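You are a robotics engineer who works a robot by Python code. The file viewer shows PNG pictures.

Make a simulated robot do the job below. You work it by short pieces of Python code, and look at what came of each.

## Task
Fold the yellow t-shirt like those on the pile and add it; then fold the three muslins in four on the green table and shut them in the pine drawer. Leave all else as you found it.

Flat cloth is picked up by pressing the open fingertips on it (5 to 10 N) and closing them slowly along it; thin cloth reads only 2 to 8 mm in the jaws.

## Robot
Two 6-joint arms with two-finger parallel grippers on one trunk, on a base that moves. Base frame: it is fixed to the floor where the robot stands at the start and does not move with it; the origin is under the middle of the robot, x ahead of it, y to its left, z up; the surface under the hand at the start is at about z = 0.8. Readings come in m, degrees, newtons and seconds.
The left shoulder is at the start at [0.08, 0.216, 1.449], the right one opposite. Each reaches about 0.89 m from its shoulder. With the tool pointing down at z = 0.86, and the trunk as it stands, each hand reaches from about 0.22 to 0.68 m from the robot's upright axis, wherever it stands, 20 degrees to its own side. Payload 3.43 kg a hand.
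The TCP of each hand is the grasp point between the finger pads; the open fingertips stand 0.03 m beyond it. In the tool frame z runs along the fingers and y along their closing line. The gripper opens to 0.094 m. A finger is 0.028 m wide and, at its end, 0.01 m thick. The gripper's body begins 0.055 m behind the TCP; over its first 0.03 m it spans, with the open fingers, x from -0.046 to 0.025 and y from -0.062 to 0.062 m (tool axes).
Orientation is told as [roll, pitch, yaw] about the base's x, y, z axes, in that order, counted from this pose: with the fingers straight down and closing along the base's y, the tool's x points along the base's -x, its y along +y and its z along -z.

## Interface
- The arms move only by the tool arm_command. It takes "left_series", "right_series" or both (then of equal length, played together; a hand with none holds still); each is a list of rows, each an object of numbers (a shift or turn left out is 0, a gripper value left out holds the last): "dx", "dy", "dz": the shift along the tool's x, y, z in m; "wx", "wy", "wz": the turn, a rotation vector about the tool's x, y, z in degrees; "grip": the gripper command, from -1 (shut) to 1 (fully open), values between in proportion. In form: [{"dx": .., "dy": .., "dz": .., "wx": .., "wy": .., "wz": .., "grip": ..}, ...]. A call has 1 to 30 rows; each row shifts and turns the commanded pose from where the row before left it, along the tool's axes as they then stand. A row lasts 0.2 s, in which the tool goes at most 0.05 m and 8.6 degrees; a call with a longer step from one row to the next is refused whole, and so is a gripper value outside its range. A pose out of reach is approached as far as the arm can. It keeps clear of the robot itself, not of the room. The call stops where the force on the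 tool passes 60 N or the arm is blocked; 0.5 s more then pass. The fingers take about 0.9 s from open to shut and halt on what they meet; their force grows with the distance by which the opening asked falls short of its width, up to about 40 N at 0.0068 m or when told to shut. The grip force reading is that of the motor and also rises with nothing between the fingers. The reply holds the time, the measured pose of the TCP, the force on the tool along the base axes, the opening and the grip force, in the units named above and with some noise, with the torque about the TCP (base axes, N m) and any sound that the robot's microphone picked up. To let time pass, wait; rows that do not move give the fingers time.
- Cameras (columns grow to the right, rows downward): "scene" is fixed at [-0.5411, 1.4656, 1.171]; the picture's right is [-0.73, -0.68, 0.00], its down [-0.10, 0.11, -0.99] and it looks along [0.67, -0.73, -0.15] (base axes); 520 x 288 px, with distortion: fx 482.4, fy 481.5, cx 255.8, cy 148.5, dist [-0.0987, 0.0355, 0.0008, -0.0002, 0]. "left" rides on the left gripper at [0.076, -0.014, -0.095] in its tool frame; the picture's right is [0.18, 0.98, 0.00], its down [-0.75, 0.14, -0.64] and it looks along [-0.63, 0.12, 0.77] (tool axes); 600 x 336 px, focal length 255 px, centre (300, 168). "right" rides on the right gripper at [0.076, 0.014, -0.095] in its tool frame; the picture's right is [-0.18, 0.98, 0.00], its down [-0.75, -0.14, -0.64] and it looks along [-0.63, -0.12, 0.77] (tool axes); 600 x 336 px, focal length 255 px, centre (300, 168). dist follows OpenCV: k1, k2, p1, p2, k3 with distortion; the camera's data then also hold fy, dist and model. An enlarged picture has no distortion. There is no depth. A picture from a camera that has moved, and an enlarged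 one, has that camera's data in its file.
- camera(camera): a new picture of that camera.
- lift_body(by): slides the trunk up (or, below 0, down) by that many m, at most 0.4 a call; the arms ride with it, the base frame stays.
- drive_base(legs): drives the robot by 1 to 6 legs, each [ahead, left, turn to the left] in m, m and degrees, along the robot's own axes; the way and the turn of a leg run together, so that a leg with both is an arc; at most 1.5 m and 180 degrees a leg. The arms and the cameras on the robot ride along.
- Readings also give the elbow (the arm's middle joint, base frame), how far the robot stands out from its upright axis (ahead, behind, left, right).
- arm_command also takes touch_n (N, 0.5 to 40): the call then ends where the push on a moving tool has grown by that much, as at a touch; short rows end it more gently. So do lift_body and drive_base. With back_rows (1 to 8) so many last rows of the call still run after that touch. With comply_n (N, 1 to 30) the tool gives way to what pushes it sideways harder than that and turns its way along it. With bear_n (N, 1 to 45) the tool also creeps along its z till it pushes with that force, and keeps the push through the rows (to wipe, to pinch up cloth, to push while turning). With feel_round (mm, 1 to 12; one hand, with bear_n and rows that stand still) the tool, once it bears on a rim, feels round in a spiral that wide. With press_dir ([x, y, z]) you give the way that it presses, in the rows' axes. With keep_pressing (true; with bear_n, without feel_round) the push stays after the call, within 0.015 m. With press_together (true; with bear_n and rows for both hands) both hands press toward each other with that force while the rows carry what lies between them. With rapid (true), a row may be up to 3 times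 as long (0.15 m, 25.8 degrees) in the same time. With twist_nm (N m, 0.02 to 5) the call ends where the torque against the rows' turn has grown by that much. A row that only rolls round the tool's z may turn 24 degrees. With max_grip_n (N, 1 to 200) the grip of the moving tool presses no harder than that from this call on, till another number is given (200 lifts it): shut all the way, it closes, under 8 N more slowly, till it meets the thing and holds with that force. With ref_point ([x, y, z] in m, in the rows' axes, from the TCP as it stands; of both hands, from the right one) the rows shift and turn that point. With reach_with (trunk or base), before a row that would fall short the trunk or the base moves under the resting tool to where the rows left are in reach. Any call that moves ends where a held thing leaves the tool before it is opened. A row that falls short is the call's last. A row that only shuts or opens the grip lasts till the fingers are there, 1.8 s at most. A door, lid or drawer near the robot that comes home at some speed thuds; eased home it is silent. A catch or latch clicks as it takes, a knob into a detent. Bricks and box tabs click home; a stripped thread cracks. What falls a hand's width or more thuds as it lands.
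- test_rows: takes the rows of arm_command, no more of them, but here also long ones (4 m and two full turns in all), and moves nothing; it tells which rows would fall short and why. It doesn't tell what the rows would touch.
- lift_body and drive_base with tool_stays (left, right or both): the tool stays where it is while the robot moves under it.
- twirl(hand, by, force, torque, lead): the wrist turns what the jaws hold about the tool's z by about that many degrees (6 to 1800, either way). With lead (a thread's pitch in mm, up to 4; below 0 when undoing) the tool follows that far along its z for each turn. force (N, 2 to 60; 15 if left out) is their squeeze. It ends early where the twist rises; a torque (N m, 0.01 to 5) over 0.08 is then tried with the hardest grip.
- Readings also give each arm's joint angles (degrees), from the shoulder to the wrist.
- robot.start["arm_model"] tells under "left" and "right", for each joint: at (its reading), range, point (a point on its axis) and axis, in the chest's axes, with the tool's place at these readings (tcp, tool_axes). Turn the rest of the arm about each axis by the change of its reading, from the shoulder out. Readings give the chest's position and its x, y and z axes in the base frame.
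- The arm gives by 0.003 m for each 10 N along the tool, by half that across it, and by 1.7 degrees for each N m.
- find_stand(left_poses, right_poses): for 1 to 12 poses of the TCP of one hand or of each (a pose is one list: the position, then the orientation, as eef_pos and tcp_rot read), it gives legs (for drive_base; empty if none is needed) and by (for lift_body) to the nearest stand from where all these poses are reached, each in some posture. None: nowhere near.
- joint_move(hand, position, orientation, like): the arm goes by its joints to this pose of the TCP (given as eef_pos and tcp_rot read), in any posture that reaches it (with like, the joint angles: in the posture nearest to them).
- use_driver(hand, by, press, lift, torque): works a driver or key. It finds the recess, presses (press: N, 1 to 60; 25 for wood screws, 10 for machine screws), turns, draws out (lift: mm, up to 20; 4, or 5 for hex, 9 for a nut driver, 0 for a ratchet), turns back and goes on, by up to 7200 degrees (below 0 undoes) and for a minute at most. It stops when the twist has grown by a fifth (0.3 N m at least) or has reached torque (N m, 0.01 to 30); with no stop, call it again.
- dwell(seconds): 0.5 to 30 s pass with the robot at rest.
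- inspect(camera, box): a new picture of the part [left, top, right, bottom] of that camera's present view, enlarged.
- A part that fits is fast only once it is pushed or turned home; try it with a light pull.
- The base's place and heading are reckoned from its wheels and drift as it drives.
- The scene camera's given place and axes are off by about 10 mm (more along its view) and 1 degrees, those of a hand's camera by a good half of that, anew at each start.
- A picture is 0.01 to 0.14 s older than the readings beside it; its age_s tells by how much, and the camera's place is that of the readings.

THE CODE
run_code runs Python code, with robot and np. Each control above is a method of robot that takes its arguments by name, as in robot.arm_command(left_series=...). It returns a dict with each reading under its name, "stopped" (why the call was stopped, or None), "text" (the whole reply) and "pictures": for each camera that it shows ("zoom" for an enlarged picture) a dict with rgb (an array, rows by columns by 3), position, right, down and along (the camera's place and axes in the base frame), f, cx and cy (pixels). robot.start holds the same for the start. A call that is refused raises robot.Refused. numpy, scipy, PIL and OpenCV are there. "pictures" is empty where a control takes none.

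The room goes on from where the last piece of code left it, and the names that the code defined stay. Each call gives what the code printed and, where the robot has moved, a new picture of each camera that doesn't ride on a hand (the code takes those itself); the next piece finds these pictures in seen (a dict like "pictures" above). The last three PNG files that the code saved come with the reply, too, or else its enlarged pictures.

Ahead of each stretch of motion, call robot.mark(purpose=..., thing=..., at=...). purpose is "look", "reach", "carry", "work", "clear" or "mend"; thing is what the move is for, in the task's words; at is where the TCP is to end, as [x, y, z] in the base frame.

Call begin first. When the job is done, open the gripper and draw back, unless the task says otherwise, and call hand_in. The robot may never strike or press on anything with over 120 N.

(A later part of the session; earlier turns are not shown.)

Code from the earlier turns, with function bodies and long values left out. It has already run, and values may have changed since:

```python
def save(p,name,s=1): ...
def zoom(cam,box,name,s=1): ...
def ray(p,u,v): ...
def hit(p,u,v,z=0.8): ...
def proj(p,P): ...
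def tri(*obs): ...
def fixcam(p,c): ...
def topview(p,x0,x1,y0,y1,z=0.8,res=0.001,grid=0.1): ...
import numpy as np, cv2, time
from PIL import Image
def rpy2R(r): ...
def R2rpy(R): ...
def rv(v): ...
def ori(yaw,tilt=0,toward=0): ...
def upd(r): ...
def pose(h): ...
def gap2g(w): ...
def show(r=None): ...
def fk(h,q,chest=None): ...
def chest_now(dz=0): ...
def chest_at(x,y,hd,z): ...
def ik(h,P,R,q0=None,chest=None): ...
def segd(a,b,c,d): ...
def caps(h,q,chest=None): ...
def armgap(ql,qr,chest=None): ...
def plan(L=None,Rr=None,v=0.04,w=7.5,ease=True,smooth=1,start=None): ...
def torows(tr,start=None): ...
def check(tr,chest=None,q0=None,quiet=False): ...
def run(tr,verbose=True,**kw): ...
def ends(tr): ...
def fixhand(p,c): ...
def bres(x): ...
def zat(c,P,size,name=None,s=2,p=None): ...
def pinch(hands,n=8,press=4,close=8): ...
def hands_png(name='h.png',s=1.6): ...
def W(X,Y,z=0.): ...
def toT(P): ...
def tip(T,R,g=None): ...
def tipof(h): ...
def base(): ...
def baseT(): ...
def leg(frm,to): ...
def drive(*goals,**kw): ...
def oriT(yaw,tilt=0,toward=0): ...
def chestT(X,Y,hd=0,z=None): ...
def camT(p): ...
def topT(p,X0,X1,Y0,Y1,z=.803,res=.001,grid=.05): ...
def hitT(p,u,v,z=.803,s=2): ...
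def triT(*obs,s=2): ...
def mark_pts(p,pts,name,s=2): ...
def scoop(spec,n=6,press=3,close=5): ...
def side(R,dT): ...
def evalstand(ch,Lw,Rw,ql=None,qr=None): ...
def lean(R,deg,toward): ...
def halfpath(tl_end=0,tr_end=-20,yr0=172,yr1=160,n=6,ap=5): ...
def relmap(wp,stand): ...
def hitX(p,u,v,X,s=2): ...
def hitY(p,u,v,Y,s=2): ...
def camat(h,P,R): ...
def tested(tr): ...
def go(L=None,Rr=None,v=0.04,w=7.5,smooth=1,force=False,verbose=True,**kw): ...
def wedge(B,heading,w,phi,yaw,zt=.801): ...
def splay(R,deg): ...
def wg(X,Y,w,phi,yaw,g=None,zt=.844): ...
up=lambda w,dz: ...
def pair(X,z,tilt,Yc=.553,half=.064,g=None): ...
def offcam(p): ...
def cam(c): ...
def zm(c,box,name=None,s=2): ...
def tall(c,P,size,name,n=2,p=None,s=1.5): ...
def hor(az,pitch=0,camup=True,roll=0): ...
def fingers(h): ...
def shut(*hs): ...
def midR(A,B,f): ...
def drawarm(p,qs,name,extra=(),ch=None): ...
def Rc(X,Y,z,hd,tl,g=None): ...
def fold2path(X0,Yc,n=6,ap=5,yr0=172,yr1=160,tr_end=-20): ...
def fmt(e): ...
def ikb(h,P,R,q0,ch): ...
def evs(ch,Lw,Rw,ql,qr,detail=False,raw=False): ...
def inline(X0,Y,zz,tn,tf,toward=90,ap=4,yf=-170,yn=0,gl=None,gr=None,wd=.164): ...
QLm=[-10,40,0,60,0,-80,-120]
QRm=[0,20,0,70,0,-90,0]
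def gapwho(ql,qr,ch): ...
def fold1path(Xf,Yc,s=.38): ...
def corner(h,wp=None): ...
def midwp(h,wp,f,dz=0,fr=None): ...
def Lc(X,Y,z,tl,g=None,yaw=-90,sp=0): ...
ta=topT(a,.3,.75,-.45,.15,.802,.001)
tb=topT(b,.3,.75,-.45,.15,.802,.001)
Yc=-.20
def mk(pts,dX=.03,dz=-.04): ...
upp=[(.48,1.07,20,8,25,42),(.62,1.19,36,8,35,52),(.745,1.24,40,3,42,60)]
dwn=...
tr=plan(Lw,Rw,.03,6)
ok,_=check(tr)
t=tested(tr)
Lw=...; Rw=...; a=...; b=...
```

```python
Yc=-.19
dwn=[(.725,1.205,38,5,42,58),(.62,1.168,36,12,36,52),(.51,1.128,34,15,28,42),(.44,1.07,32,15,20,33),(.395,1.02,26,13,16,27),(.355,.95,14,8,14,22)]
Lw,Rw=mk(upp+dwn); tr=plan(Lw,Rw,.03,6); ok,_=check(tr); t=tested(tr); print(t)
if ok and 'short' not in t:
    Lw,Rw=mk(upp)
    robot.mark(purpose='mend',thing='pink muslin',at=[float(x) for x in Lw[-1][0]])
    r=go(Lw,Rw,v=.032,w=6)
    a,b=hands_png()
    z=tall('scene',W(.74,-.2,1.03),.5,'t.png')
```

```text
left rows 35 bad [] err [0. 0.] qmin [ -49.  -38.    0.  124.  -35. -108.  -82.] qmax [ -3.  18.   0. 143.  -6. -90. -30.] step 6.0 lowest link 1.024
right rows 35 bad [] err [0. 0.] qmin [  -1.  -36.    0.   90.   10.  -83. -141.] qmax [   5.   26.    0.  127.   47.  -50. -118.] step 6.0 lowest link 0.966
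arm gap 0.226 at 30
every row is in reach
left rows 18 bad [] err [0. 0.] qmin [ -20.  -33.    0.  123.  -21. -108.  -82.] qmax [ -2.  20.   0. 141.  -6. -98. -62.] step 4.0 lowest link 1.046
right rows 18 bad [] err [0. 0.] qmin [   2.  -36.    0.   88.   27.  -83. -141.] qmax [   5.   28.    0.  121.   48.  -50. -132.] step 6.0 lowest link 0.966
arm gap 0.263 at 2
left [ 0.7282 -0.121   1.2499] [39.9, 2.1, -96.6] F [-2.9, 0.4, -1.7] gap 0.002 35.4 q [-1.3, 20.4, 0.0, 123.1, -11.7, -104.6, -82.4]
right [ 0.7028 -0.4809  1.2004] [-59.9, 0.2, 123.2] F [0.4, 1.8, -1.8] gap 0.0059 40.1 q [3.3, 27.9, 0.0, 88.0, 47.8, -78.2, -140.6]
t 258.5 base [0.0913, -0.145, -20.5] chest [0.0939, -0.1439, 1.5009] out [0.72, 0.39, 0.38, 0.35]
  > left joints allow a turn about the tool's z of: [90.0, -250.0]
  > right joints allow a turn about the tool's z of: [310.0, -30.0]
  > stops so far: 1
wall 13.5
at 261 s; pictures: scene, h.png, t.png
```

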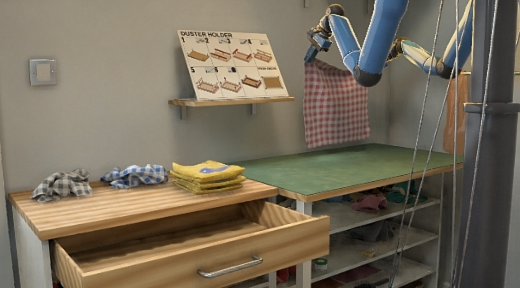

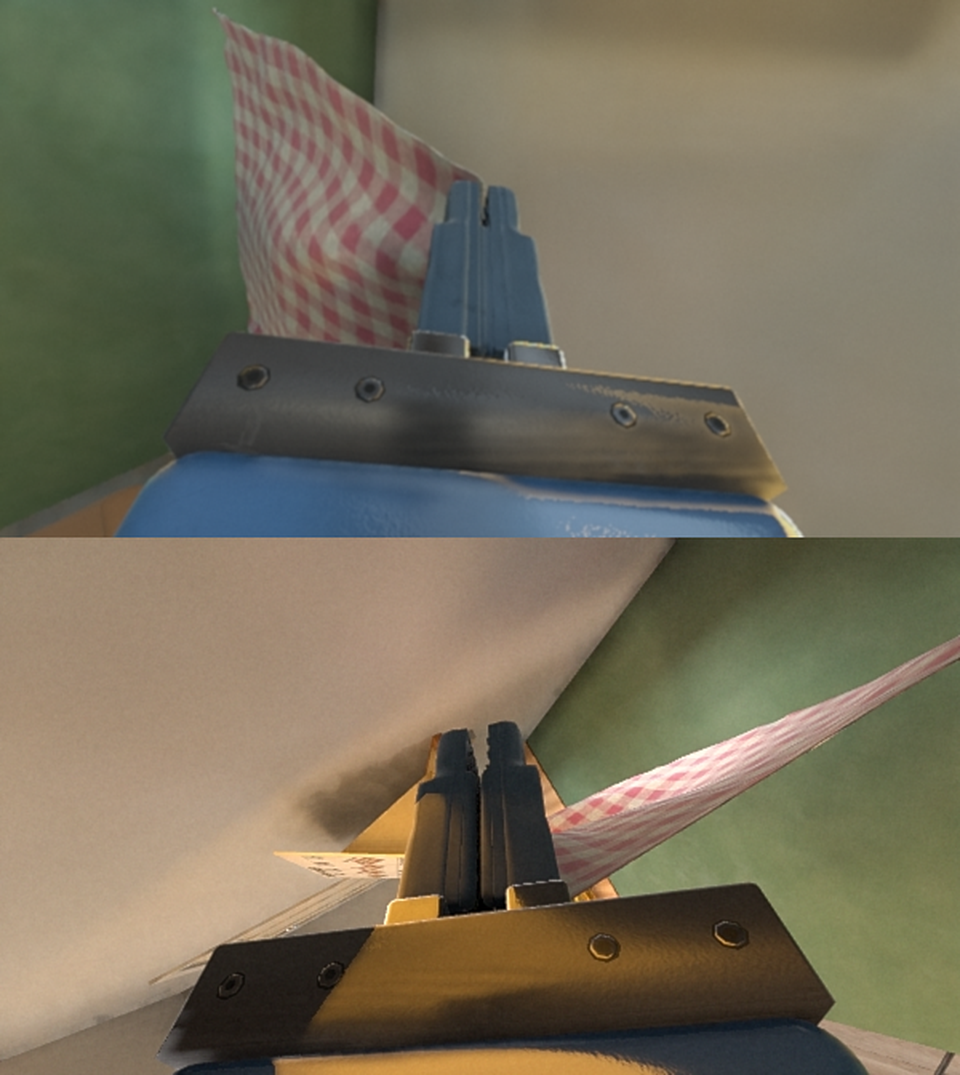

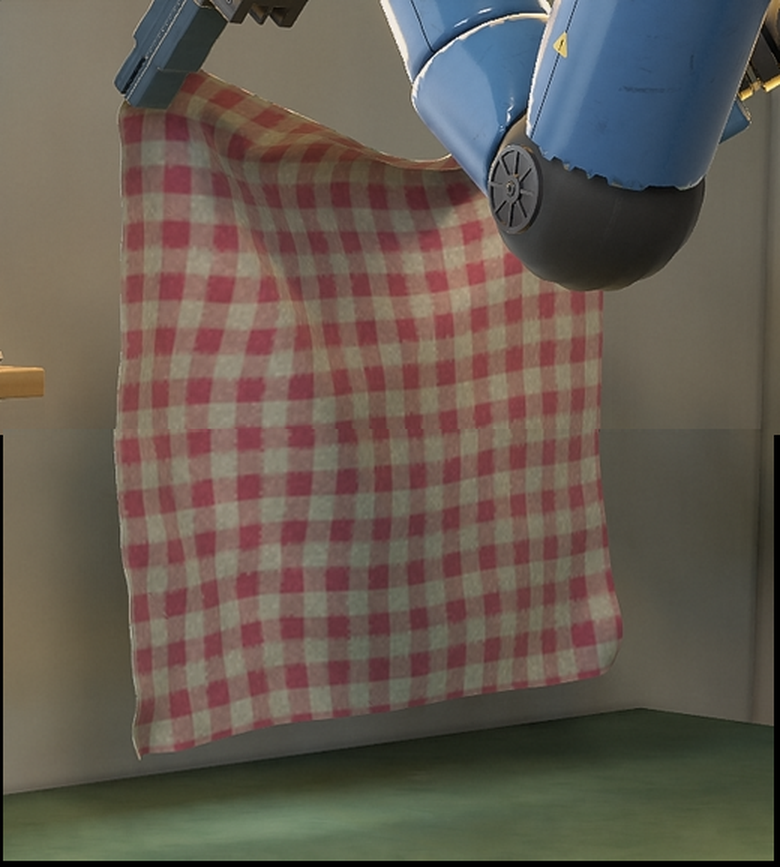

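```python
P_=hitX(z,610*2/1.5,660*2/1.5,.76); print(P_, hitX(z,138*2/1.5,757*2/1.5,.75))
z2=zat('scene',W(*P_),.16,'z.png')
```

```text
[ 0.76   -0.425   0.8741] [ 0.75   -0.0094  0.8547]
at 262 s; pictures: z.png
```

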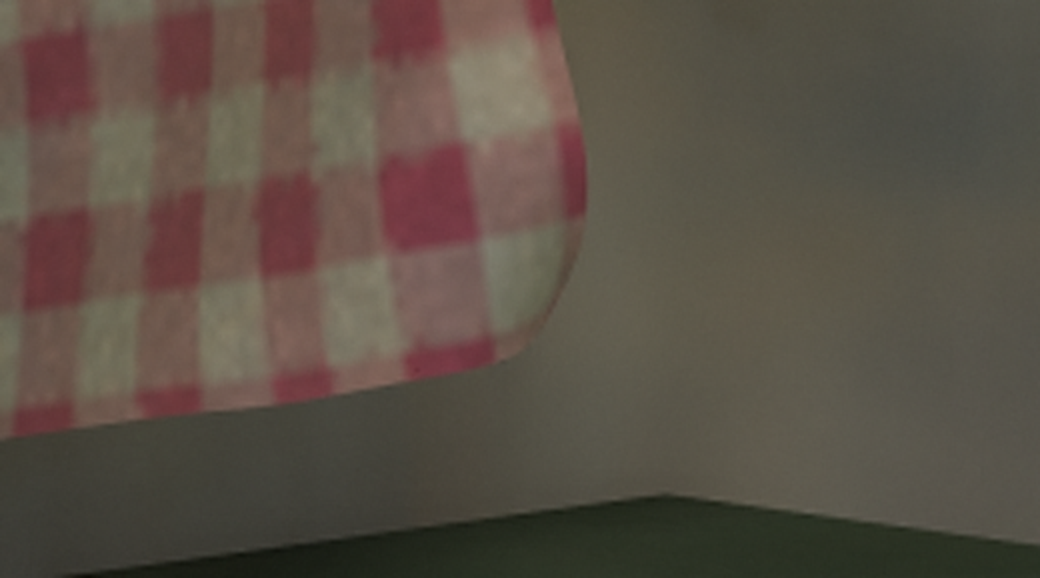

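```python
dwn=[(.742,1.197,37,4,42,58),(.69,1.174,36,8,40,55),(.60,1.15,35,13,35,50),(.51,1.126,34,15,28,42),(.44,1.07,32,15,20,33),(.395,1.02,26,13,16,27),(.355,.95,14,8,14,22)]
Lw,Rw=mk(dwn,.03,-.047)
robot.mark(purpose='work',thing='pink muslin',at=[float(x) for x in Lw[-1][0]])
r=go(Lw,Rw,v=.028,w=6)
a,b=hands_png()
z=zat('scene',W(.5,-.19,.85),.6,'z.png')
ta=topT(a,.3,.75,-.5,.1,.802,.001); tb=topT(b,.3,.75,-.5,.1,.802,.001)
Image.fromarray(np.vstack([np.asarray(ta),np.asarray(tb)])).save('top.png')
```

```text
left rows 20 bad [] err [0. 0.] qmin [ -49.  -38.    0.  121.  -35. -105.  -82.] qmax [ -2.  18.   0. 143. -12. -90. -30.] step 6.0 lowest link 1.024
right rows 20 bad [] err [0. 0.] qmin [  -1.  -30.    0.   86.   10.  -82. -144.] qmax [   5.   27.    0.  126.   48.  -63. -118.] step 5.0 lowest link 0.963
arm gap 0.227 at 15
left [ 0.3474 -0.0668  0.9583] [14.5, 7.9, -96.5] F [-1.2, -1.4, 0.1] gap 0.002 36.0 q [-46.9, -37.3, 0.0, 127.6, -16.5, -90.0, -30.0]
right [ 0.3223 -0.4209  0.9029] [-22.2, -0.1, 95.4] F [1.4, 0.9, -1.4] gap 0.0059 39.5 q [-0.8, -30.0, 0.0, 112.9, 10.5, -63.1, -118.2]
t 266.6 base [0.0913, -0.145, -20.5] chest [0.0937, -0.1439, 1.5009] out [0.34, 0.39, 0.43, 0.35]
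  > left joints allow a turn about the tool's z of: [140.0, -70.0]
  > right joints allow a turn about the tool's z of: [290.0, -50.0]
  > stops so far: 1
wall 22.9
at 267 s; pictures: scene, h.png, z.png, top.png
```

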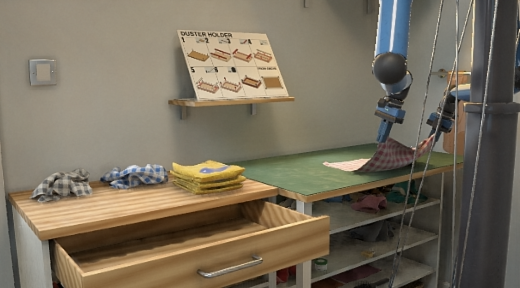

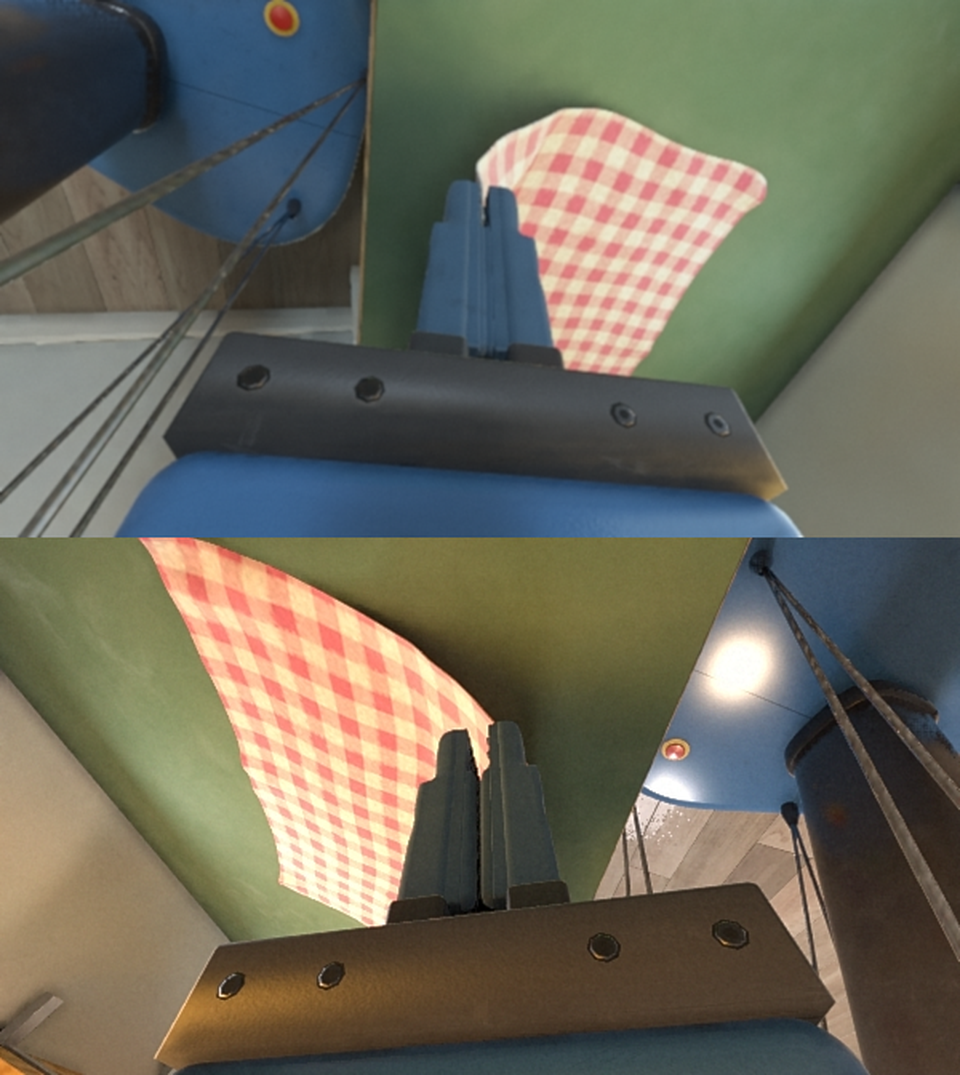

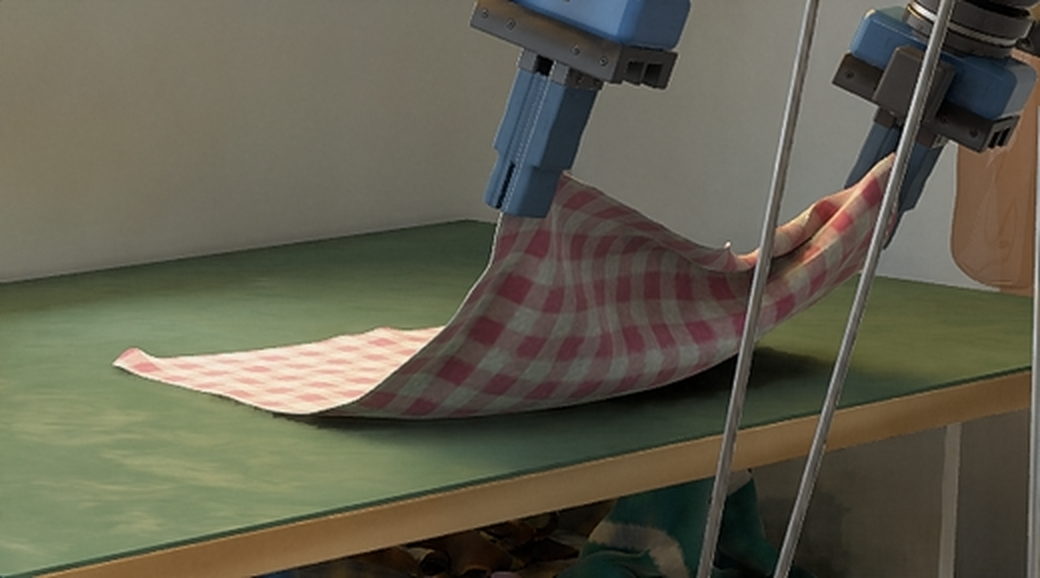

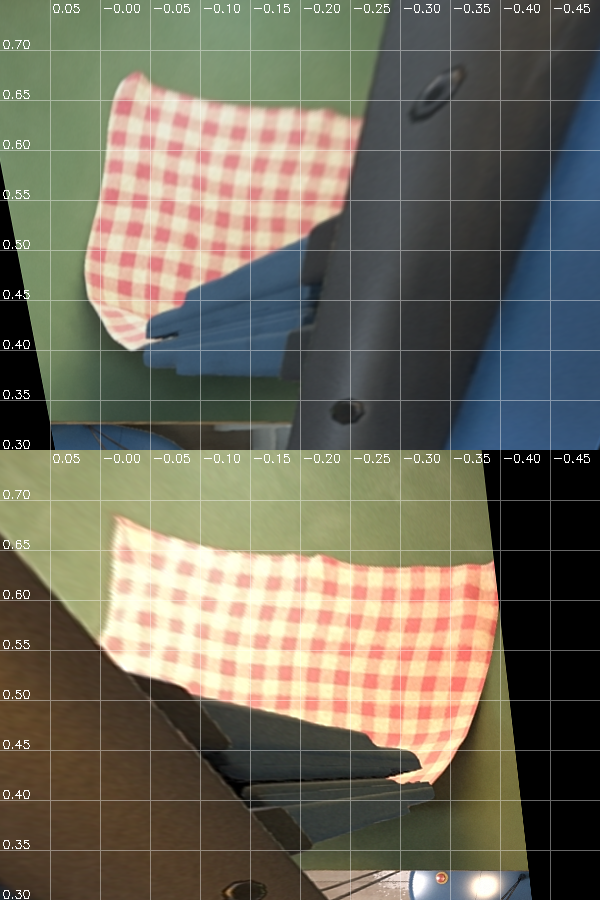

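```python
def foldover(BL,BR,tlend=-8,hdR=38,tlR=42):
    fl=[(.27,.925,12,5),(.19,.95,8,2),(.11,.94,3,0),(.047,.895,tlend*.5,0),(.012,.85,tlend,0),(0,.826,tlend,0)]
    fr=[(.22,.89,16,24),(.17,.925,20,28),(.10,.922,26,33),(.043,.887,32,38),(.011,.85,hdR,tlR),(0,.835,hdR,tlR)]
    YL=toT(corner('left'))[1]; YR=toT(corner('right'))[1]; f=[.1,.3,.6,.85,1,1]
    return [Lc(BL[0]-d_,YL+(BL[1]-YL)*k,z_,t_,sp=s_) for (d_,z_,t_,s_),k in zip(fl,f)],[Rc(BR[0]-d_,YR+(BR[1]-YR)*k,z_,h_,t_) for (d_,z_,h_,t_),k in zip(fr,f)]
for te in (-8,0):
    Lw,Rw=foldover((.665,-.015),(.637,-.397),te); tr=plan(Lw,Rw,.025,6); check(tr); print(tested(tr))
```

```text
left rows 16 bad [] err [0. 0.] qmin [-36. -35.   0.  45. -14. -97. -79.] qmax [  0.  24.   0. 125.   2. -77. -40.] step 11.0 lowest link 0.905
right rows 16 bad [] err [0.8 0.6] qmin [  -1.  -27.    0.   52.   11.  -66. -171.] qmax [   6.   13.    0.  110.   46.  -48. -120.] step 9.0 lowest link 0.876
arm gap 0.25 at 0
every row is in reach
left rows 16 bad [] err [0. 0.] qmin [-36. -35.   0.  57. -14. -97. -78.] qmax [ -0.  17.   0. 125.   0. -74. -40.] step 9.0 lowest link 0.906
right rows 16 bad [] err [0.8 0.6] qmin [  -1.  -27.    0.   52.   11.  -66. -171.] qmax [   6.   13.    0.  110.   46.  -48. -120.] step 9.0 lowest link 0.876
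arm gap 0.25 at 0
every row is in reach
at 267 s; pictures: scene
```

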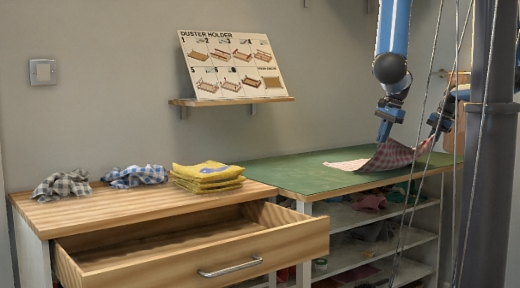

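```python
Lw,Rw=foldover((.665,-.015),(.637,-.397),-10,35,42)
robot.mark(purpose='work',thing='pink muslin',at=[float(x) for x in Lw[-1][0]])
r=go(Lw[:-1],Rw[:-1],v=.026,w=6)
a,b=hands_png()
z=zat('scene',W(.55,-.19,.83),.55,'z.png')
ta=topT(a,.35,.75,-.5,.1,.802,.001); tb=topT(b,.35,.75,-.5,.1,.802,.001)
Image.fromarray(np.vstack([np.asarray(ta),np.asarray(tb)])).save('top.png')
```

```text
left rows 15 bad [] err [0. 0.] qmin [-36. -35.   0.  55. -14. -97. -79.] qmax [  0.  21.   0. 125.   2. -85. -40.] step 10.0 lowest link 0.928
right rows 15 bad [] err [0. 0.] qmin [  -1.  -27.    0.   61.   11.  -66. -166.] qmax [   5.    9.    0.  110.   44.  -50. -120.] step 8.0 lowest link 0.89
arm gap 0.25 at 0
left [ 0.6434 -0.1253  0.8618] [-10.0, -0.1, -98.8] F [0.3, -1.1, 1.3] gap 0.002 35.7 q [0.3, 20.9, 0.0, 55.3, 2.1, -86.0, -78.8]
right [ 0.5535 -0.4771  0.85  ] [-41.8, -0.1, 116.4] F [-0.8, 0.2, -1.5] gap 0.0059 40.1 q [5.3, 8.7, 0.0, 60.9, 43.4, -50.1, -165.2]
t 270.3 base [0.0913, -0.145, -20.5] chest [0.0936, -0.1438, 1.5009] out [0.59, 0.39, 0.38, 0.35]
  > left joints allow a turn about the tool's z of: [90.0, -250.0]
  > right joints allow a turn about the tool's z of: [330.0, 0.0]
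  > stops so far: 1
wall 14.8
at 270 s; pictures: scene, h.png, z.png, top.png
```

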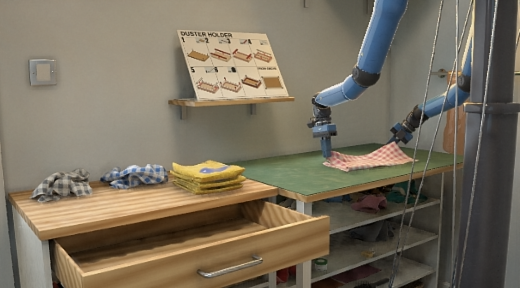

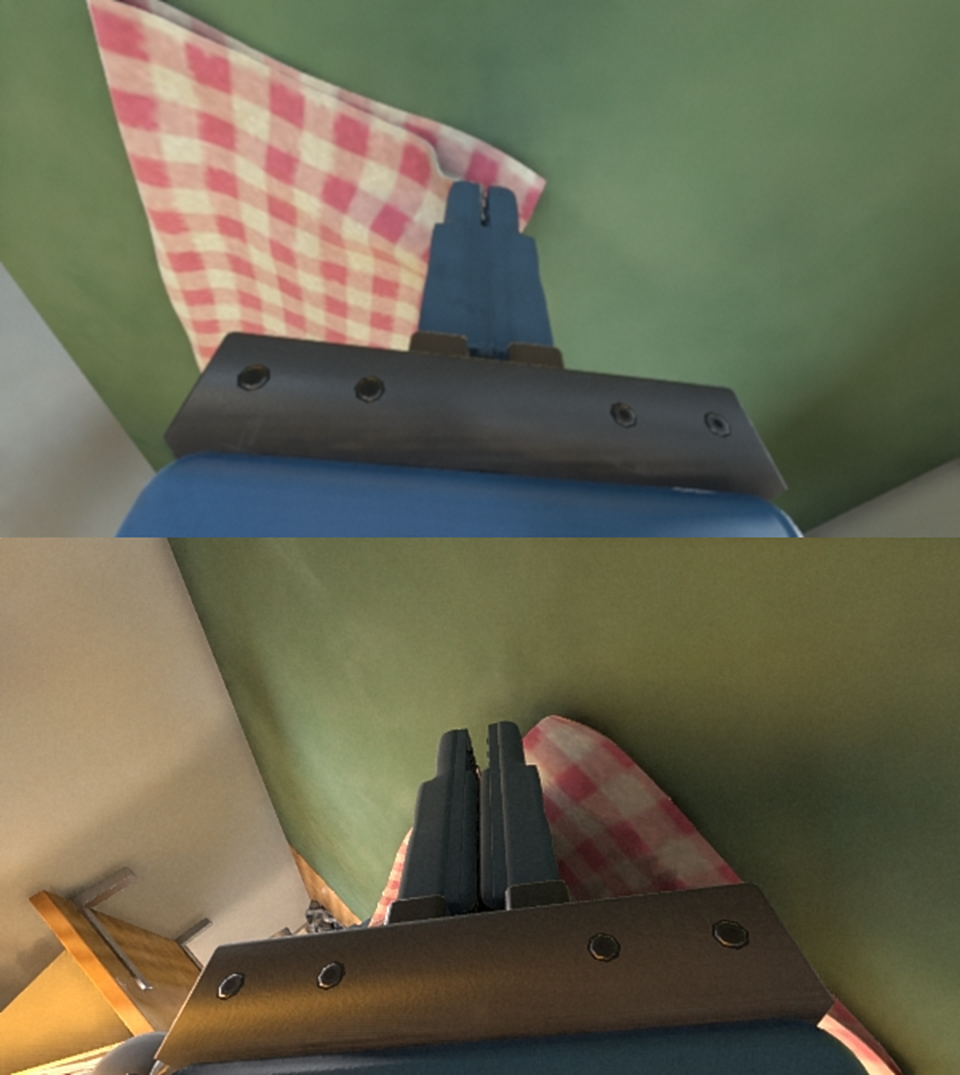

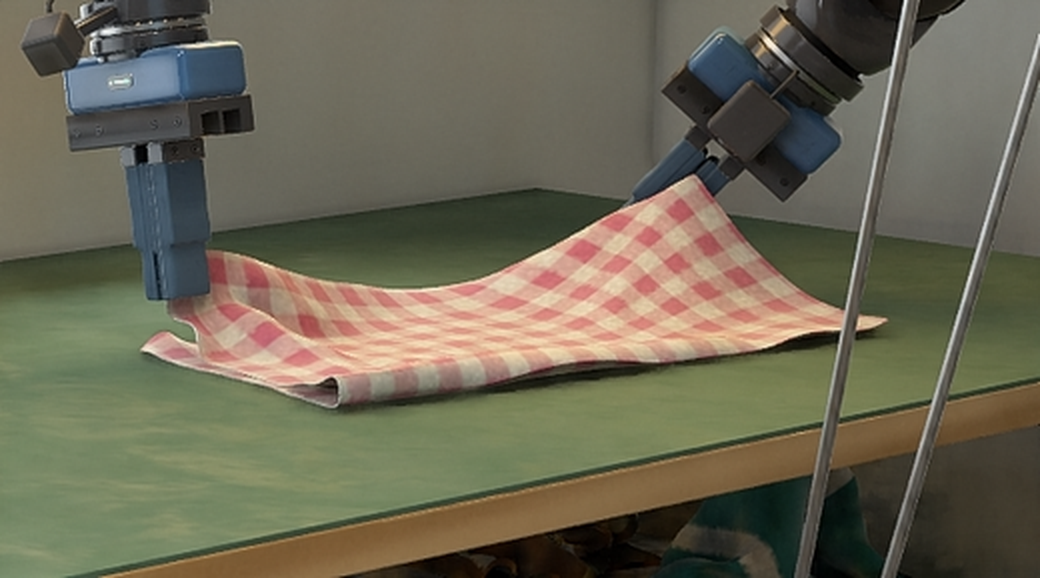

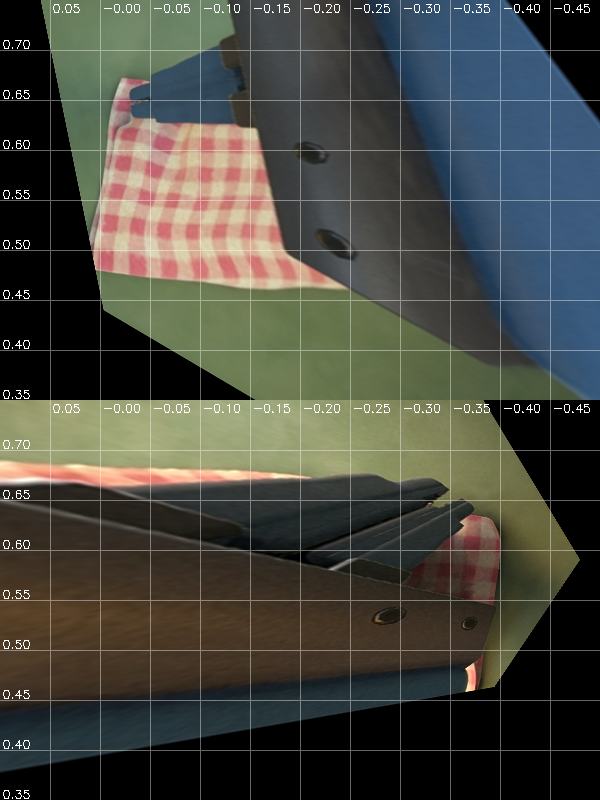

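```python
def inl(Pn,Pf,zz,tn,tf,ap=4,af=0,ang=0,yf=-170,gl=None,gr=None):
    """right hand at the near point, left hand at the far point; tn,tf: fingers leaned toward +Y; ap,af: toward +X"""
    return tip(W(Pf[0],Pf[1],zz),lean(oriT(yf+ang,tf,90+ang),af,ang),gl),tip(W(Pn[0],Pn[1],zz),lean(oriT(ang,tn,90+ang),ap,ang),gr)
Pn=(.472,-.375); Pf=(.625,-.39)
l,r_=inl(Pn,Pf,.803,5,4,ang=-4)
lh,rh=inl(Pn,(Pf[0]+.01,Pf[1]),.90,5,0,ap=10,ang=-4)
res=[]
for zc in (1.44,1.41,1.38):
  for hd in (-20,-30,-40):
    for bx in (.115,.14):
      for by in (-.14,-.18,-.22):
        e,g,Q=evs(chestT(bx,by,hd,zc),[lh,l],[rh,r_],QLm,QRm,raw=True)
        if e.max()<.5: res.append((round(g[1],3),zc,hd,bx,by,Q[1,3].round(),Q[:,[5,12]].min(0).round(),Q[1,6].round()))
res.sort(key=lambda x:-x[0])
for x in res[:25]: print(*x)
```

```text
0.036 1.41 -20 0.115 -0.14 23.0 [ -96. -102.] -122.0
0.035 1.44 -30 0.14 -0.14 47.0 [-98. -96.] -120.0
0.035 1.41 -20 0.14 -0.14 37.0 [ -98. -102.] -121.0
0.033 1.44 -30 0.115 -0.14 39.0 [-96. -96.] -122.0
0.032 1.44 -40 0.14 -0.14 62.0 [-101.  -96.] -120.0
0.032 1.41 -30 0.14 -0.14 56.0 [-103. -102.] -120.0
0.031 1.38 -20 0.14 -0.14 48.0 [-103. -108.] -121.0
0.03 1.44 -20 0.115 -0.18 33.0 [-95. -96.] -125.0
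0.03 1.44 -20 0.14 -0.18 43.0 [-97. -96.] -123.0
0.03 1.41 -40 0.14 -0.14 69.0 [-107. -101.] -121.0
0.03 1.38 -30 0.14 -0.14 63.0 [-108. -107.] -121.0
0.029 1.38 -40 0.14 -0.14 75.0 [-112. -106.] -121.0
0.028 1.44 -40 0.115 -0.14 57.0 [-100.  -95.] -123.0
0.028 1.41 -30 0.115 -0.14 50.0 [-101. -101.] -122.0
0.028 1.38 -20 0.115 -0.14 40.0 [-101. -108.] -123.0
0.027 1.44 -30 0.14 -0.18 59.0 [-101.  -96.] -123.0
0.026 1.41 -20 0.14 -0.18 53.0 [-102. -101.] -124.0
0.026 1.41 -40 0.115 -0.14 64.0 [-105. -100.] -123.0
0.026 1.38 -30 0.115 -0.14 58.0 [-106. -107.] -123.0
0.025 1.44 -40 0.14 -0.18 70.0 [-104.  -95.] -124.0
0.025 1.41 -30 0.14 -0.18 66.0 [-106. -101.] -123.0
0.024 1.44 -30 0.115 -0.18 53.0 [-99. -96.] -125.0
0.024 1.41 -20 0.115 -0.18 46.0 [-100. -101.] -125.0
0.024 1.38 -20 0.14 -0.18 60.0 [-107. -107.] -124.0
0.024 1.38 -40 0.115 -0.14 71.0 [-110. -105.] -123.0
at 270 s; pictures: none, as the robot has not moved
```

```python
def camat(h,P,rpy):
    cur=cam(h); P0,R0=pose(h); R=rpy2R(rpy); A=R@R0.T; q=dict(cur)
    q['position']=np.array(P)+A@(np.array(cur['position'])-P0)
    for k in ('right','down','along'): q[k]=A@np.array(cur[k])
    return q
l1=camat('left',[0.3629,-0.0368,0.9609],[0,5.2,-98.9]); l2=camat('left',[0.3474,-0.0668,0.9583],[14.5,7.9,-96.5])
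r1=camat('right',[0.3049,-0.3881,0.9003],[-36,0,101.3]); r2=camat('right',[0.3223,-0.4209,0.9029],[-22.2,-.1,95.4])
bT=baseT()
def rob(PT): return rv([0,0,-bT[2]])@(np.array(PT)-[bT[0],bT[1],0])
X,e=triT((l1,389,34),(l2,281,17),(r1,740,746-537.6),(r2,676,749-537.6),s=1.6); print('button',rob(X),e)
X,e=triT((l1,383,204),(l2,293,207),(r1,905,7),(r2,762,29),s=1.6); print('foot',rob(X),e)
def plane(c,p1,p2,s=1.6):
    o,d1=ray(c,p1[0]/s,p1[1]/s); o,d2=ray(c,p2[0]/s,p2[1]/s); n=np.cross(d1,d2); return n/np.linalg.norm(n),o
def line2(pl,zs):
    for zz in zs:
        A=np.array([n[:2] for n,o in pl]); b_=np.array([n@o-n[2]*zz for n,o in pl]); xy=np.linalg.lstsq(A,b_,rcond=None)[0]; print(zz,rob(toT(np.r_[xy,zz])).round(3))
print('front right rod'); line2([plane(l2,(293,207),(0,460)),plane(r2,(762,29),(960,880-537.6))],(.3,.76,.8))
print('front left rod');  line2([plane(l2,(362,80),(0,272)),plane(r2,(790,810-537.6),(812,990-537.6))],(.3,.76,.8))
print('from scene'); 
for p1,p2 in (((830,380),(908,10)),((893,575),(1035,45))):
    n,o=plane(z,p1,p2,2); n_=rv([0,0,-bT[2]])@toT(n); o_=rob(toT(o)); print(n_.round(3), 'at z=.78: n.xy*xy =',round(n_@o_-n_[2]*.78,3))
```

```text
button [0.084  0.1481 0.2647] [0.002  0.0012 0.0027 0.0015]
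foot [ 0.1517 -0.1565  0.2843] [0.0021 0.0008 0.002  0.0012]
front right rod
0.3 [ 0.147 -0.156  0.3  ]
0.76 [ 0.034 -0.122  0.76 ]
0.8 [ 0.024 -0.119  0.8  ]
front left rod
0.3 [ 0.058 -0.055  0.3  ]
0.76 [0.023 0.012 0.76 ]
0.8 [0.02  0.018 0.8  ]
from scene
[-0.694 -0.702 -0.158] at z=.78: n.xy*xy = -0.169
[-0.714 -0.671 -0.201] at z=.78: n.xy*xy = -0.123
at 270 s; pictures: none, as the robot has not moved
```

```python
l_=Lc(.662,-.015,.826,-12); r_=Rc(.643,-.399,.834,35,42)
robot.mark(purpose='work',thing='pink muslin',at=[float(x) for x in l_[0]])
r=go([l_,l_[:2]+(gap2g(.022),)],[r_,r_[:2]+(gap2g(.022),)],v=.015,w=5)
a,b=hands_png()
z=zat('scene',W(.58,-.19,.83),.5,'z.png')
```

```text
left rows 4 bad [] err [0. 0.] qmin [  1.  24.   0.  39.   2. -83. -80.] qmax [  1.  28.   0.  48.   2. -78. -79.] step 7.0 lowest link 0.903
right rows 4 bad [] err [0. 0.] qmin [   5.   11.    0.   50.   45.  -48. -170.] qmax [   5.   14.    0.   56.   47.  -46. -168.] step 4.0 lowest link 0.874
arm gap 0.284 at 0
left [ 0.6525 -0.1265  0.837 ] [-11.8, 0.0, -98.8] F [-1.0, -1.9, 1.7] gap 0.0218 0.0 q [0.6, 28.1, 0.0, 38.2, 2.3, -78.0, -79.5]
right [ 0.5703 -0.4816  0.8375] [-42.2, -0.1, 116.5] F [-2.7, 3.2, 9.4] gap 0.0207 0.2 q [5.1, 13.8, 0.0, 50.9, 47.1, -46.6, -170.0]
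t 272.3 base [0.0913, -0.145, -20.5] chest [0.0925, -0.1427, 1.5009] out [0.6, 0.39, 0.38, 0.35]
  > left joints allow a turn about the tool's z of: [90.0, -250.0]
  > right joints allow a turn about the tool's z of: [340.0, 0.0]
  > stops so far: 1
wall 8.3
at 272 s; pictures: scene, h.png, z.png
```

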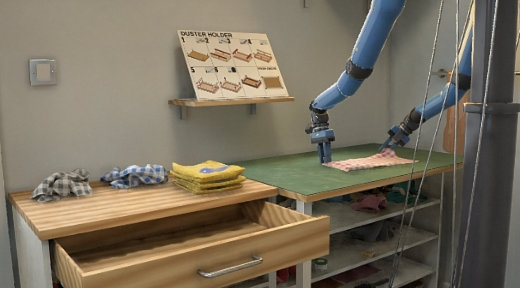

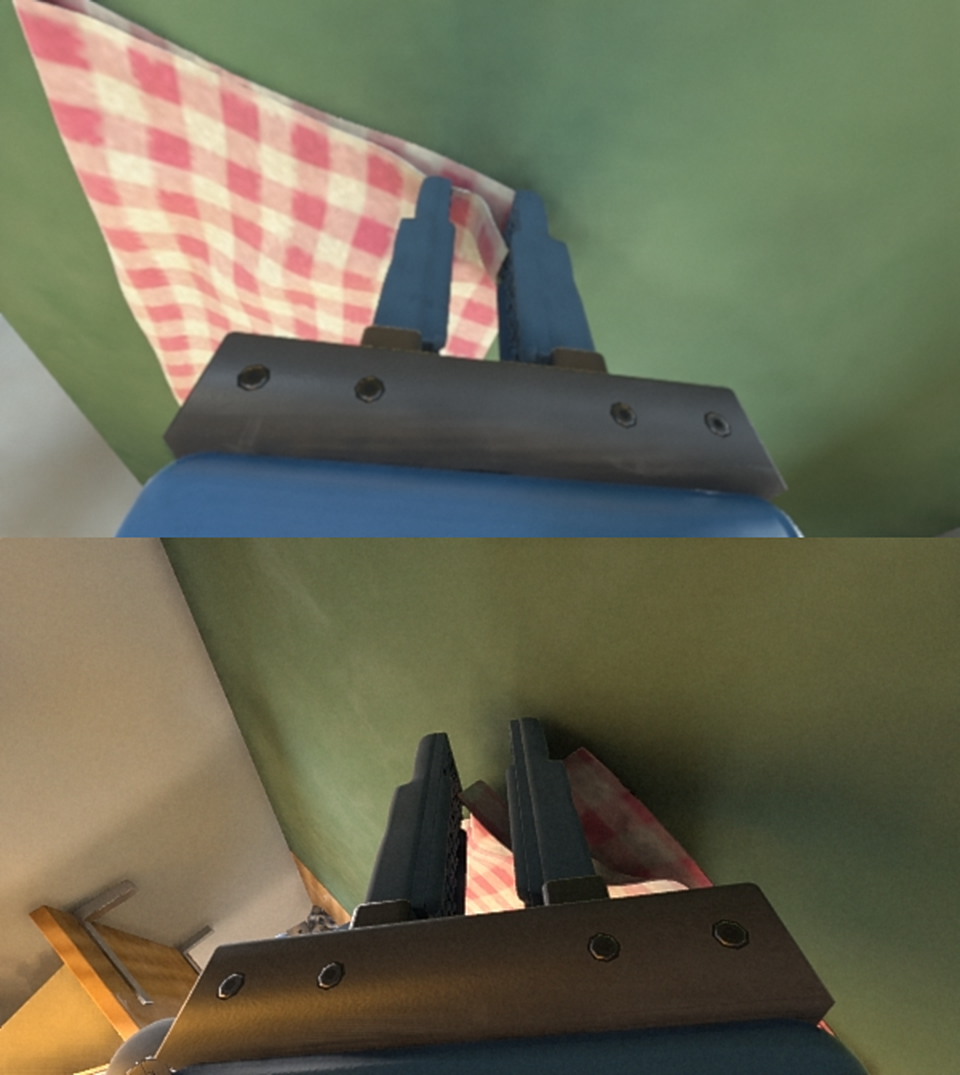

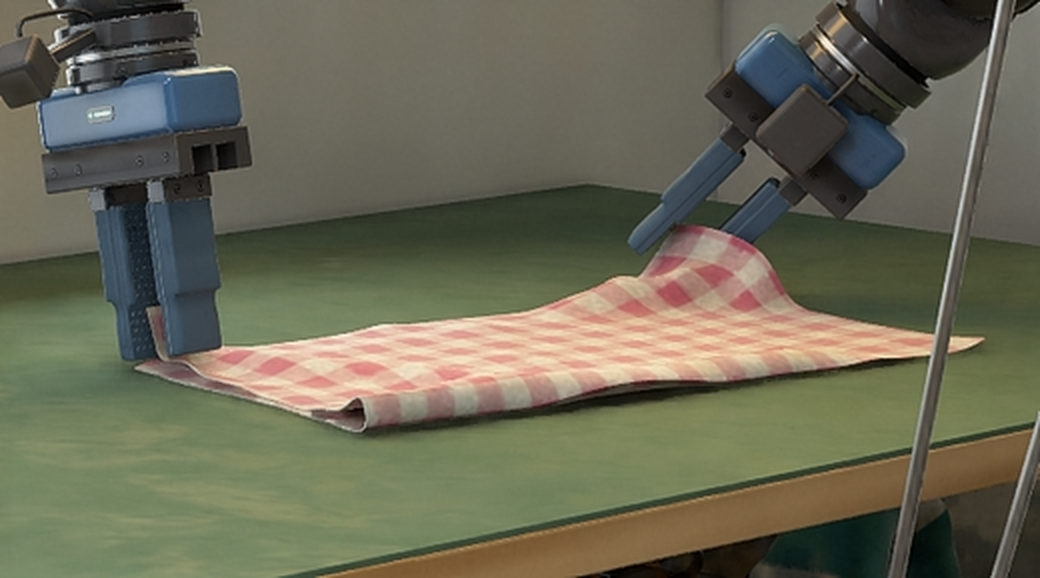

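```python
ST2=(.125,-.14,-30)
lh,rh=inl((.472,-.375),(.64,-.39),.935,6,0,ap=9,ang=-4,gl=gap2g(.05),gr=gap2g(.05))
lh0,rh0=relmap(lh,ST2),relmap(rh,ST2)
PL,RL=pose('left'); PR,RR=pose('right')
l1_=(PL+W(.030,0,.003),RL,None); r1_=(PR+RR[:,0]*.034+[0,0,.005],RR,None)
l2_=(PL+W(.036,-.01,.05),midR(RL,lh0[1],.15),None); r2_=(PR+RR[:,0]*.045+[0,0,.055],midR(RR,rh0[1],.1),None)
Lw=[l1_,l2_,lh0]; Rw=[r1_,r2_,rh0]
robot.mark(purpose='clear',thing='pink muslin',at=[float(x) for x in lh0[0]])
tr=plan(Lw,Rw,.02,8); check(tr); print(tested(tr))
print(evs(chestT(*ST2,1.43),[up(lh,-.07)],[up(rh,-.07)],QLm,QRm))
```

```text
left rows 19 bad [] err [0. 0.] qmin [ -20.   27.    0.   25.   -0.  -91. -124.] qmax [  1.  36.   0.  63.   2. -73. -80.] step 8.0 lowest link 0.905
right rows 19 bad [] err [0.1 0.1] qmin [ -25.   -1.    0.   48.    4.  -93. -171.] qmax [  8.  18.   0. 103.  48. -47.  -1.] step 13.0 lowest link 0.881
arm gap 0.063 at 18
every row is in reach
e[0. 0.] gap0.063@0 elb[ 64. 103.] wr[-92. -93.] roll[124.   1.]
at 272 s; pictures: scene
```

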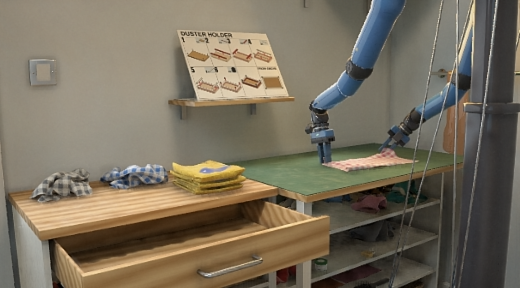

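```python
RL1=oriT(-90,-4,0)
l1_=(PL+W(.025,0,.003),RL1,None); l2_=(PL+W(.03,-.01,.05),midR(RL1,lh0[1],.15),None)
Lw=[l1_,l2_,lh0]
r=go(Lw,Rw,v=.02,w=8)
a,b=hands_png()
z=zat('scene',W(.56,-.19,.83),.55,'z.png')
ta=topT(a,.35,.75,-.5,.1,.803,.001); tb=topT(b,.35,.75,-.5,.1,.803,.001)
Image.fromarray(np.vstack([np.asarray(ta),np.asarray(tb)])).save('top.png')
```

```text
left rows 19 bad [] err [0. 0.] qmin [ -20.   23.    0.   41.   -0.  -91. -124.] qmax [  1.  28.   0.  64.   2. -75. -79.] step 5.0 lowest link 0.906
right rows 19 bad [] err [0.1 0.1] qmin [ -25.   -1.    0.   48.    4.  -93. -171.] qmax [  8.  18.   0. 103.  48. -47.  -1.] step 13.0 lowest link 0.881
arm gap 0.063 at 18
left [ 0.6407 -0.3063  0.9648] [-0.3, -0.4, -164.5] F [-0.1, -0.4, 0.5] gap 0.0499 0.1 q [-19.7, 28.0, 0.0, 63.6, 0.1, -92.0, -124.2]
right [ 0.4688 -0.3233  0.9601] [5.6, -9.0, 5.3] F [1.3, -0.2, -1.7] gap 0.0507 0.1 q [-25.2, -1.4, 0.0, 102.3, 5.7, -92.0, -0.5]
t 277.4 base [0.0913, -0.145, -20.5] chest [0.0939, -0.144, 1.5009] out [0.65, 0.39, 0.38, 0.35]
  > left joints allow a turn about the tool's z of: [40.0, -290.0]
  > right joints allow a turn about the tool's z of: [170.0, -170.0]
  > stops so far: 1
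wall 8.3
at 277 s; pictures: scene, h.png, z.png, top.png
```

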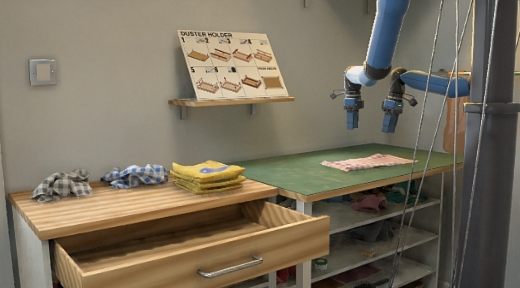

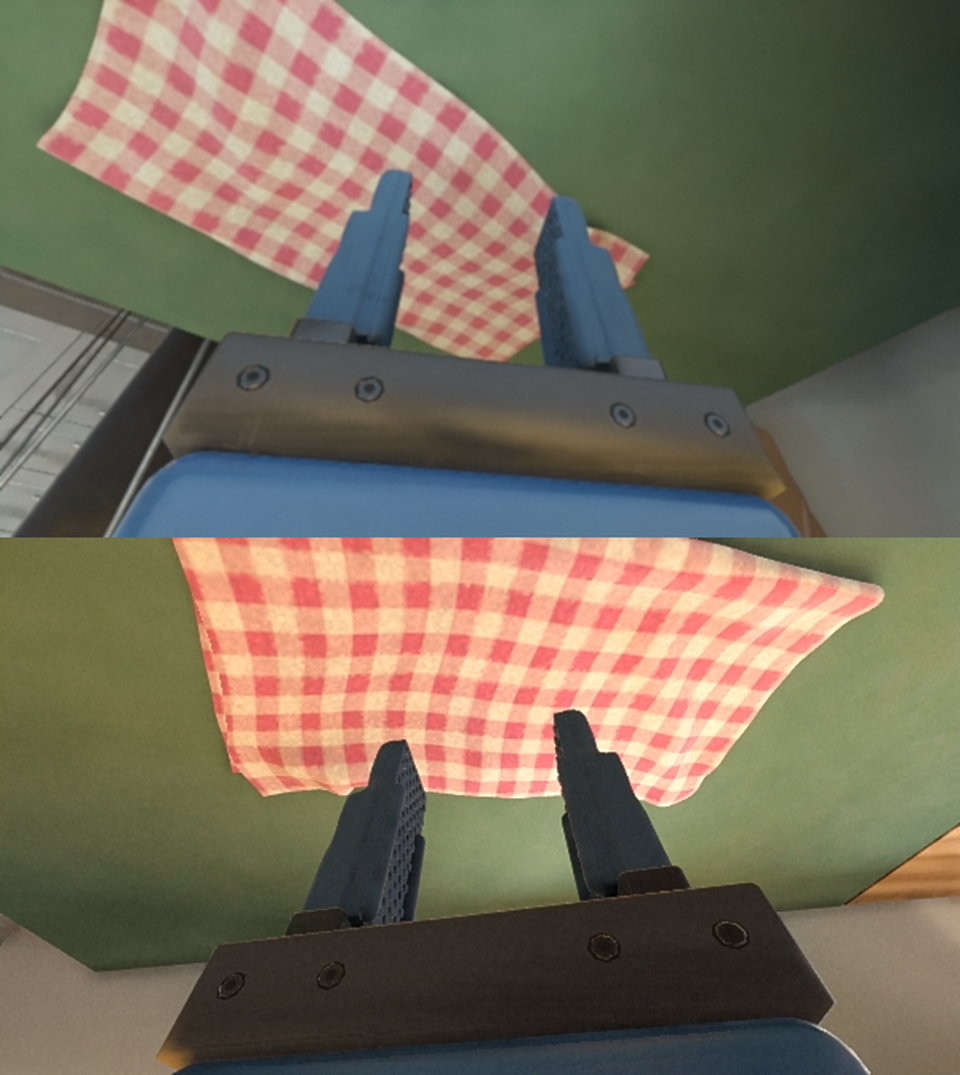

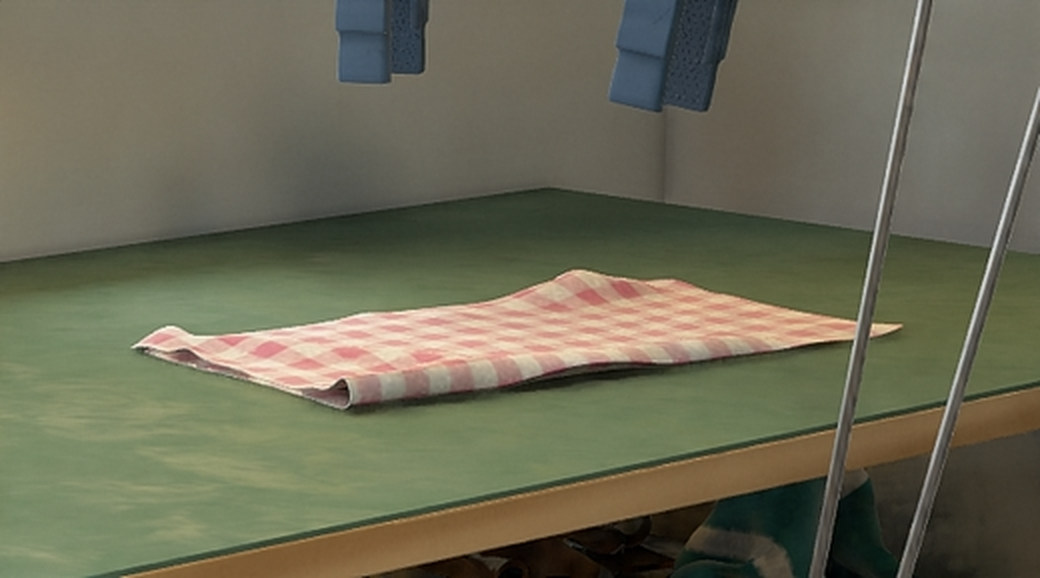

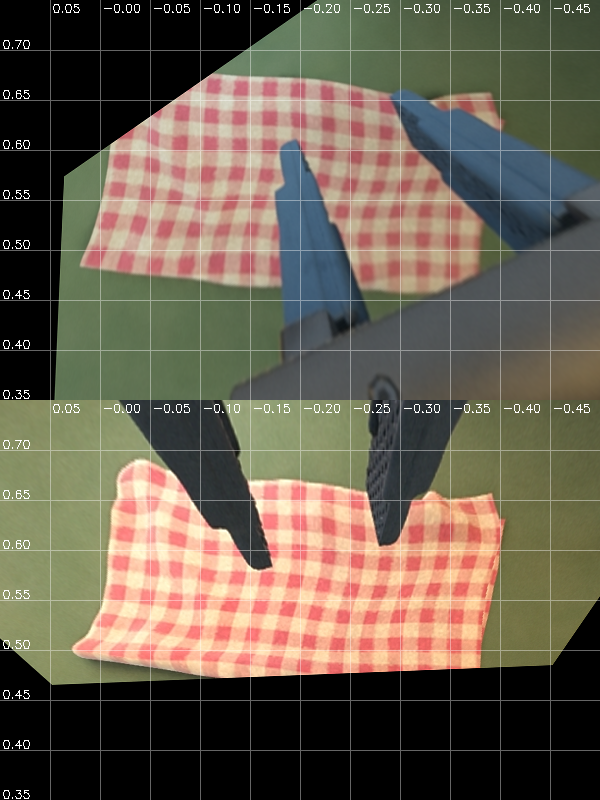

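```python
robot.mark(purpose='reach',thing='pink muslin, short edge',at=[float(x) for x in up(lh,-.07)[0]])
r=drive(ST2); print(r['stopped'])
if not r['stopped']:
    r=upd(robot.lift_body(by=-.07)); show(r)
a,b=hands_png()
ta=topT(a,.40,.72,-.5,-.1,.803,.0007); tb=topT(b,.40,.72,-.5,-.1,.803,.0007)
Image.fromarray(np.vstack([np.asarray(ta),np.asarray(tb)])).save('top.png')
print(toT(tipof('left')),toT(tipof('right')))
```

```text
left [ 0.5739 -0.4818  0.9649] [-0.3, -0.4, 177.1] F [-0.2, -0.6, 0.4] gap 0.0499 0.0 q [-19.7, 28.0, 0.0, 63.5, 0.1, -92.0, -124.2]
right [ 0.4055 -0.4434  0.9598] [5.6, -9.0, -13.1] F [0.8, 0.6, -1.8] gap 0.0507 0.1 q [-25.2, -1.4, 0.0, 102.3, 5.7, -91.9, -0.5]
t 279.0 base [0.1027, -0.1583, -39.3] chest [0.1064, -0.1547, 1.5009] out [0.65, 0.36, 0.35, 0.37]
  > stops so far: 1
baseT [  0.1255  -0.1409 -30.6   ]
None
left [ 0.573  -0.4822  0.8951] [-0.3, -0.4, 177.1] F [-2.0, 0.2, -0.2] gap 0.0499 0.0 q [-19.7, 28.0, 0.0, 63.7, 0.1, -92.1, -124.2]
right [ 0.4052 -0.4444  0.8902] [5.6, -9.0, -13.1] F [0.0, 0.3, -0.9] gap 0.0507 0.1 q [-25.1, -1.3, 0.0, 102.3, 5.7, -92.0, -0.5]
t 280.4 base [0.1026, -0.1585, -39.2] chest [0.1054, -0.1559, 1.4308] out [0.65, 0.36, 0.35, 0.37]
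  > stops so far: 1
[ 0.6391 -0.3898  0.8651] [ 0.4726 -0.3754  0.8607]
at 280 s; pictures: scene, h.png, top.png
```

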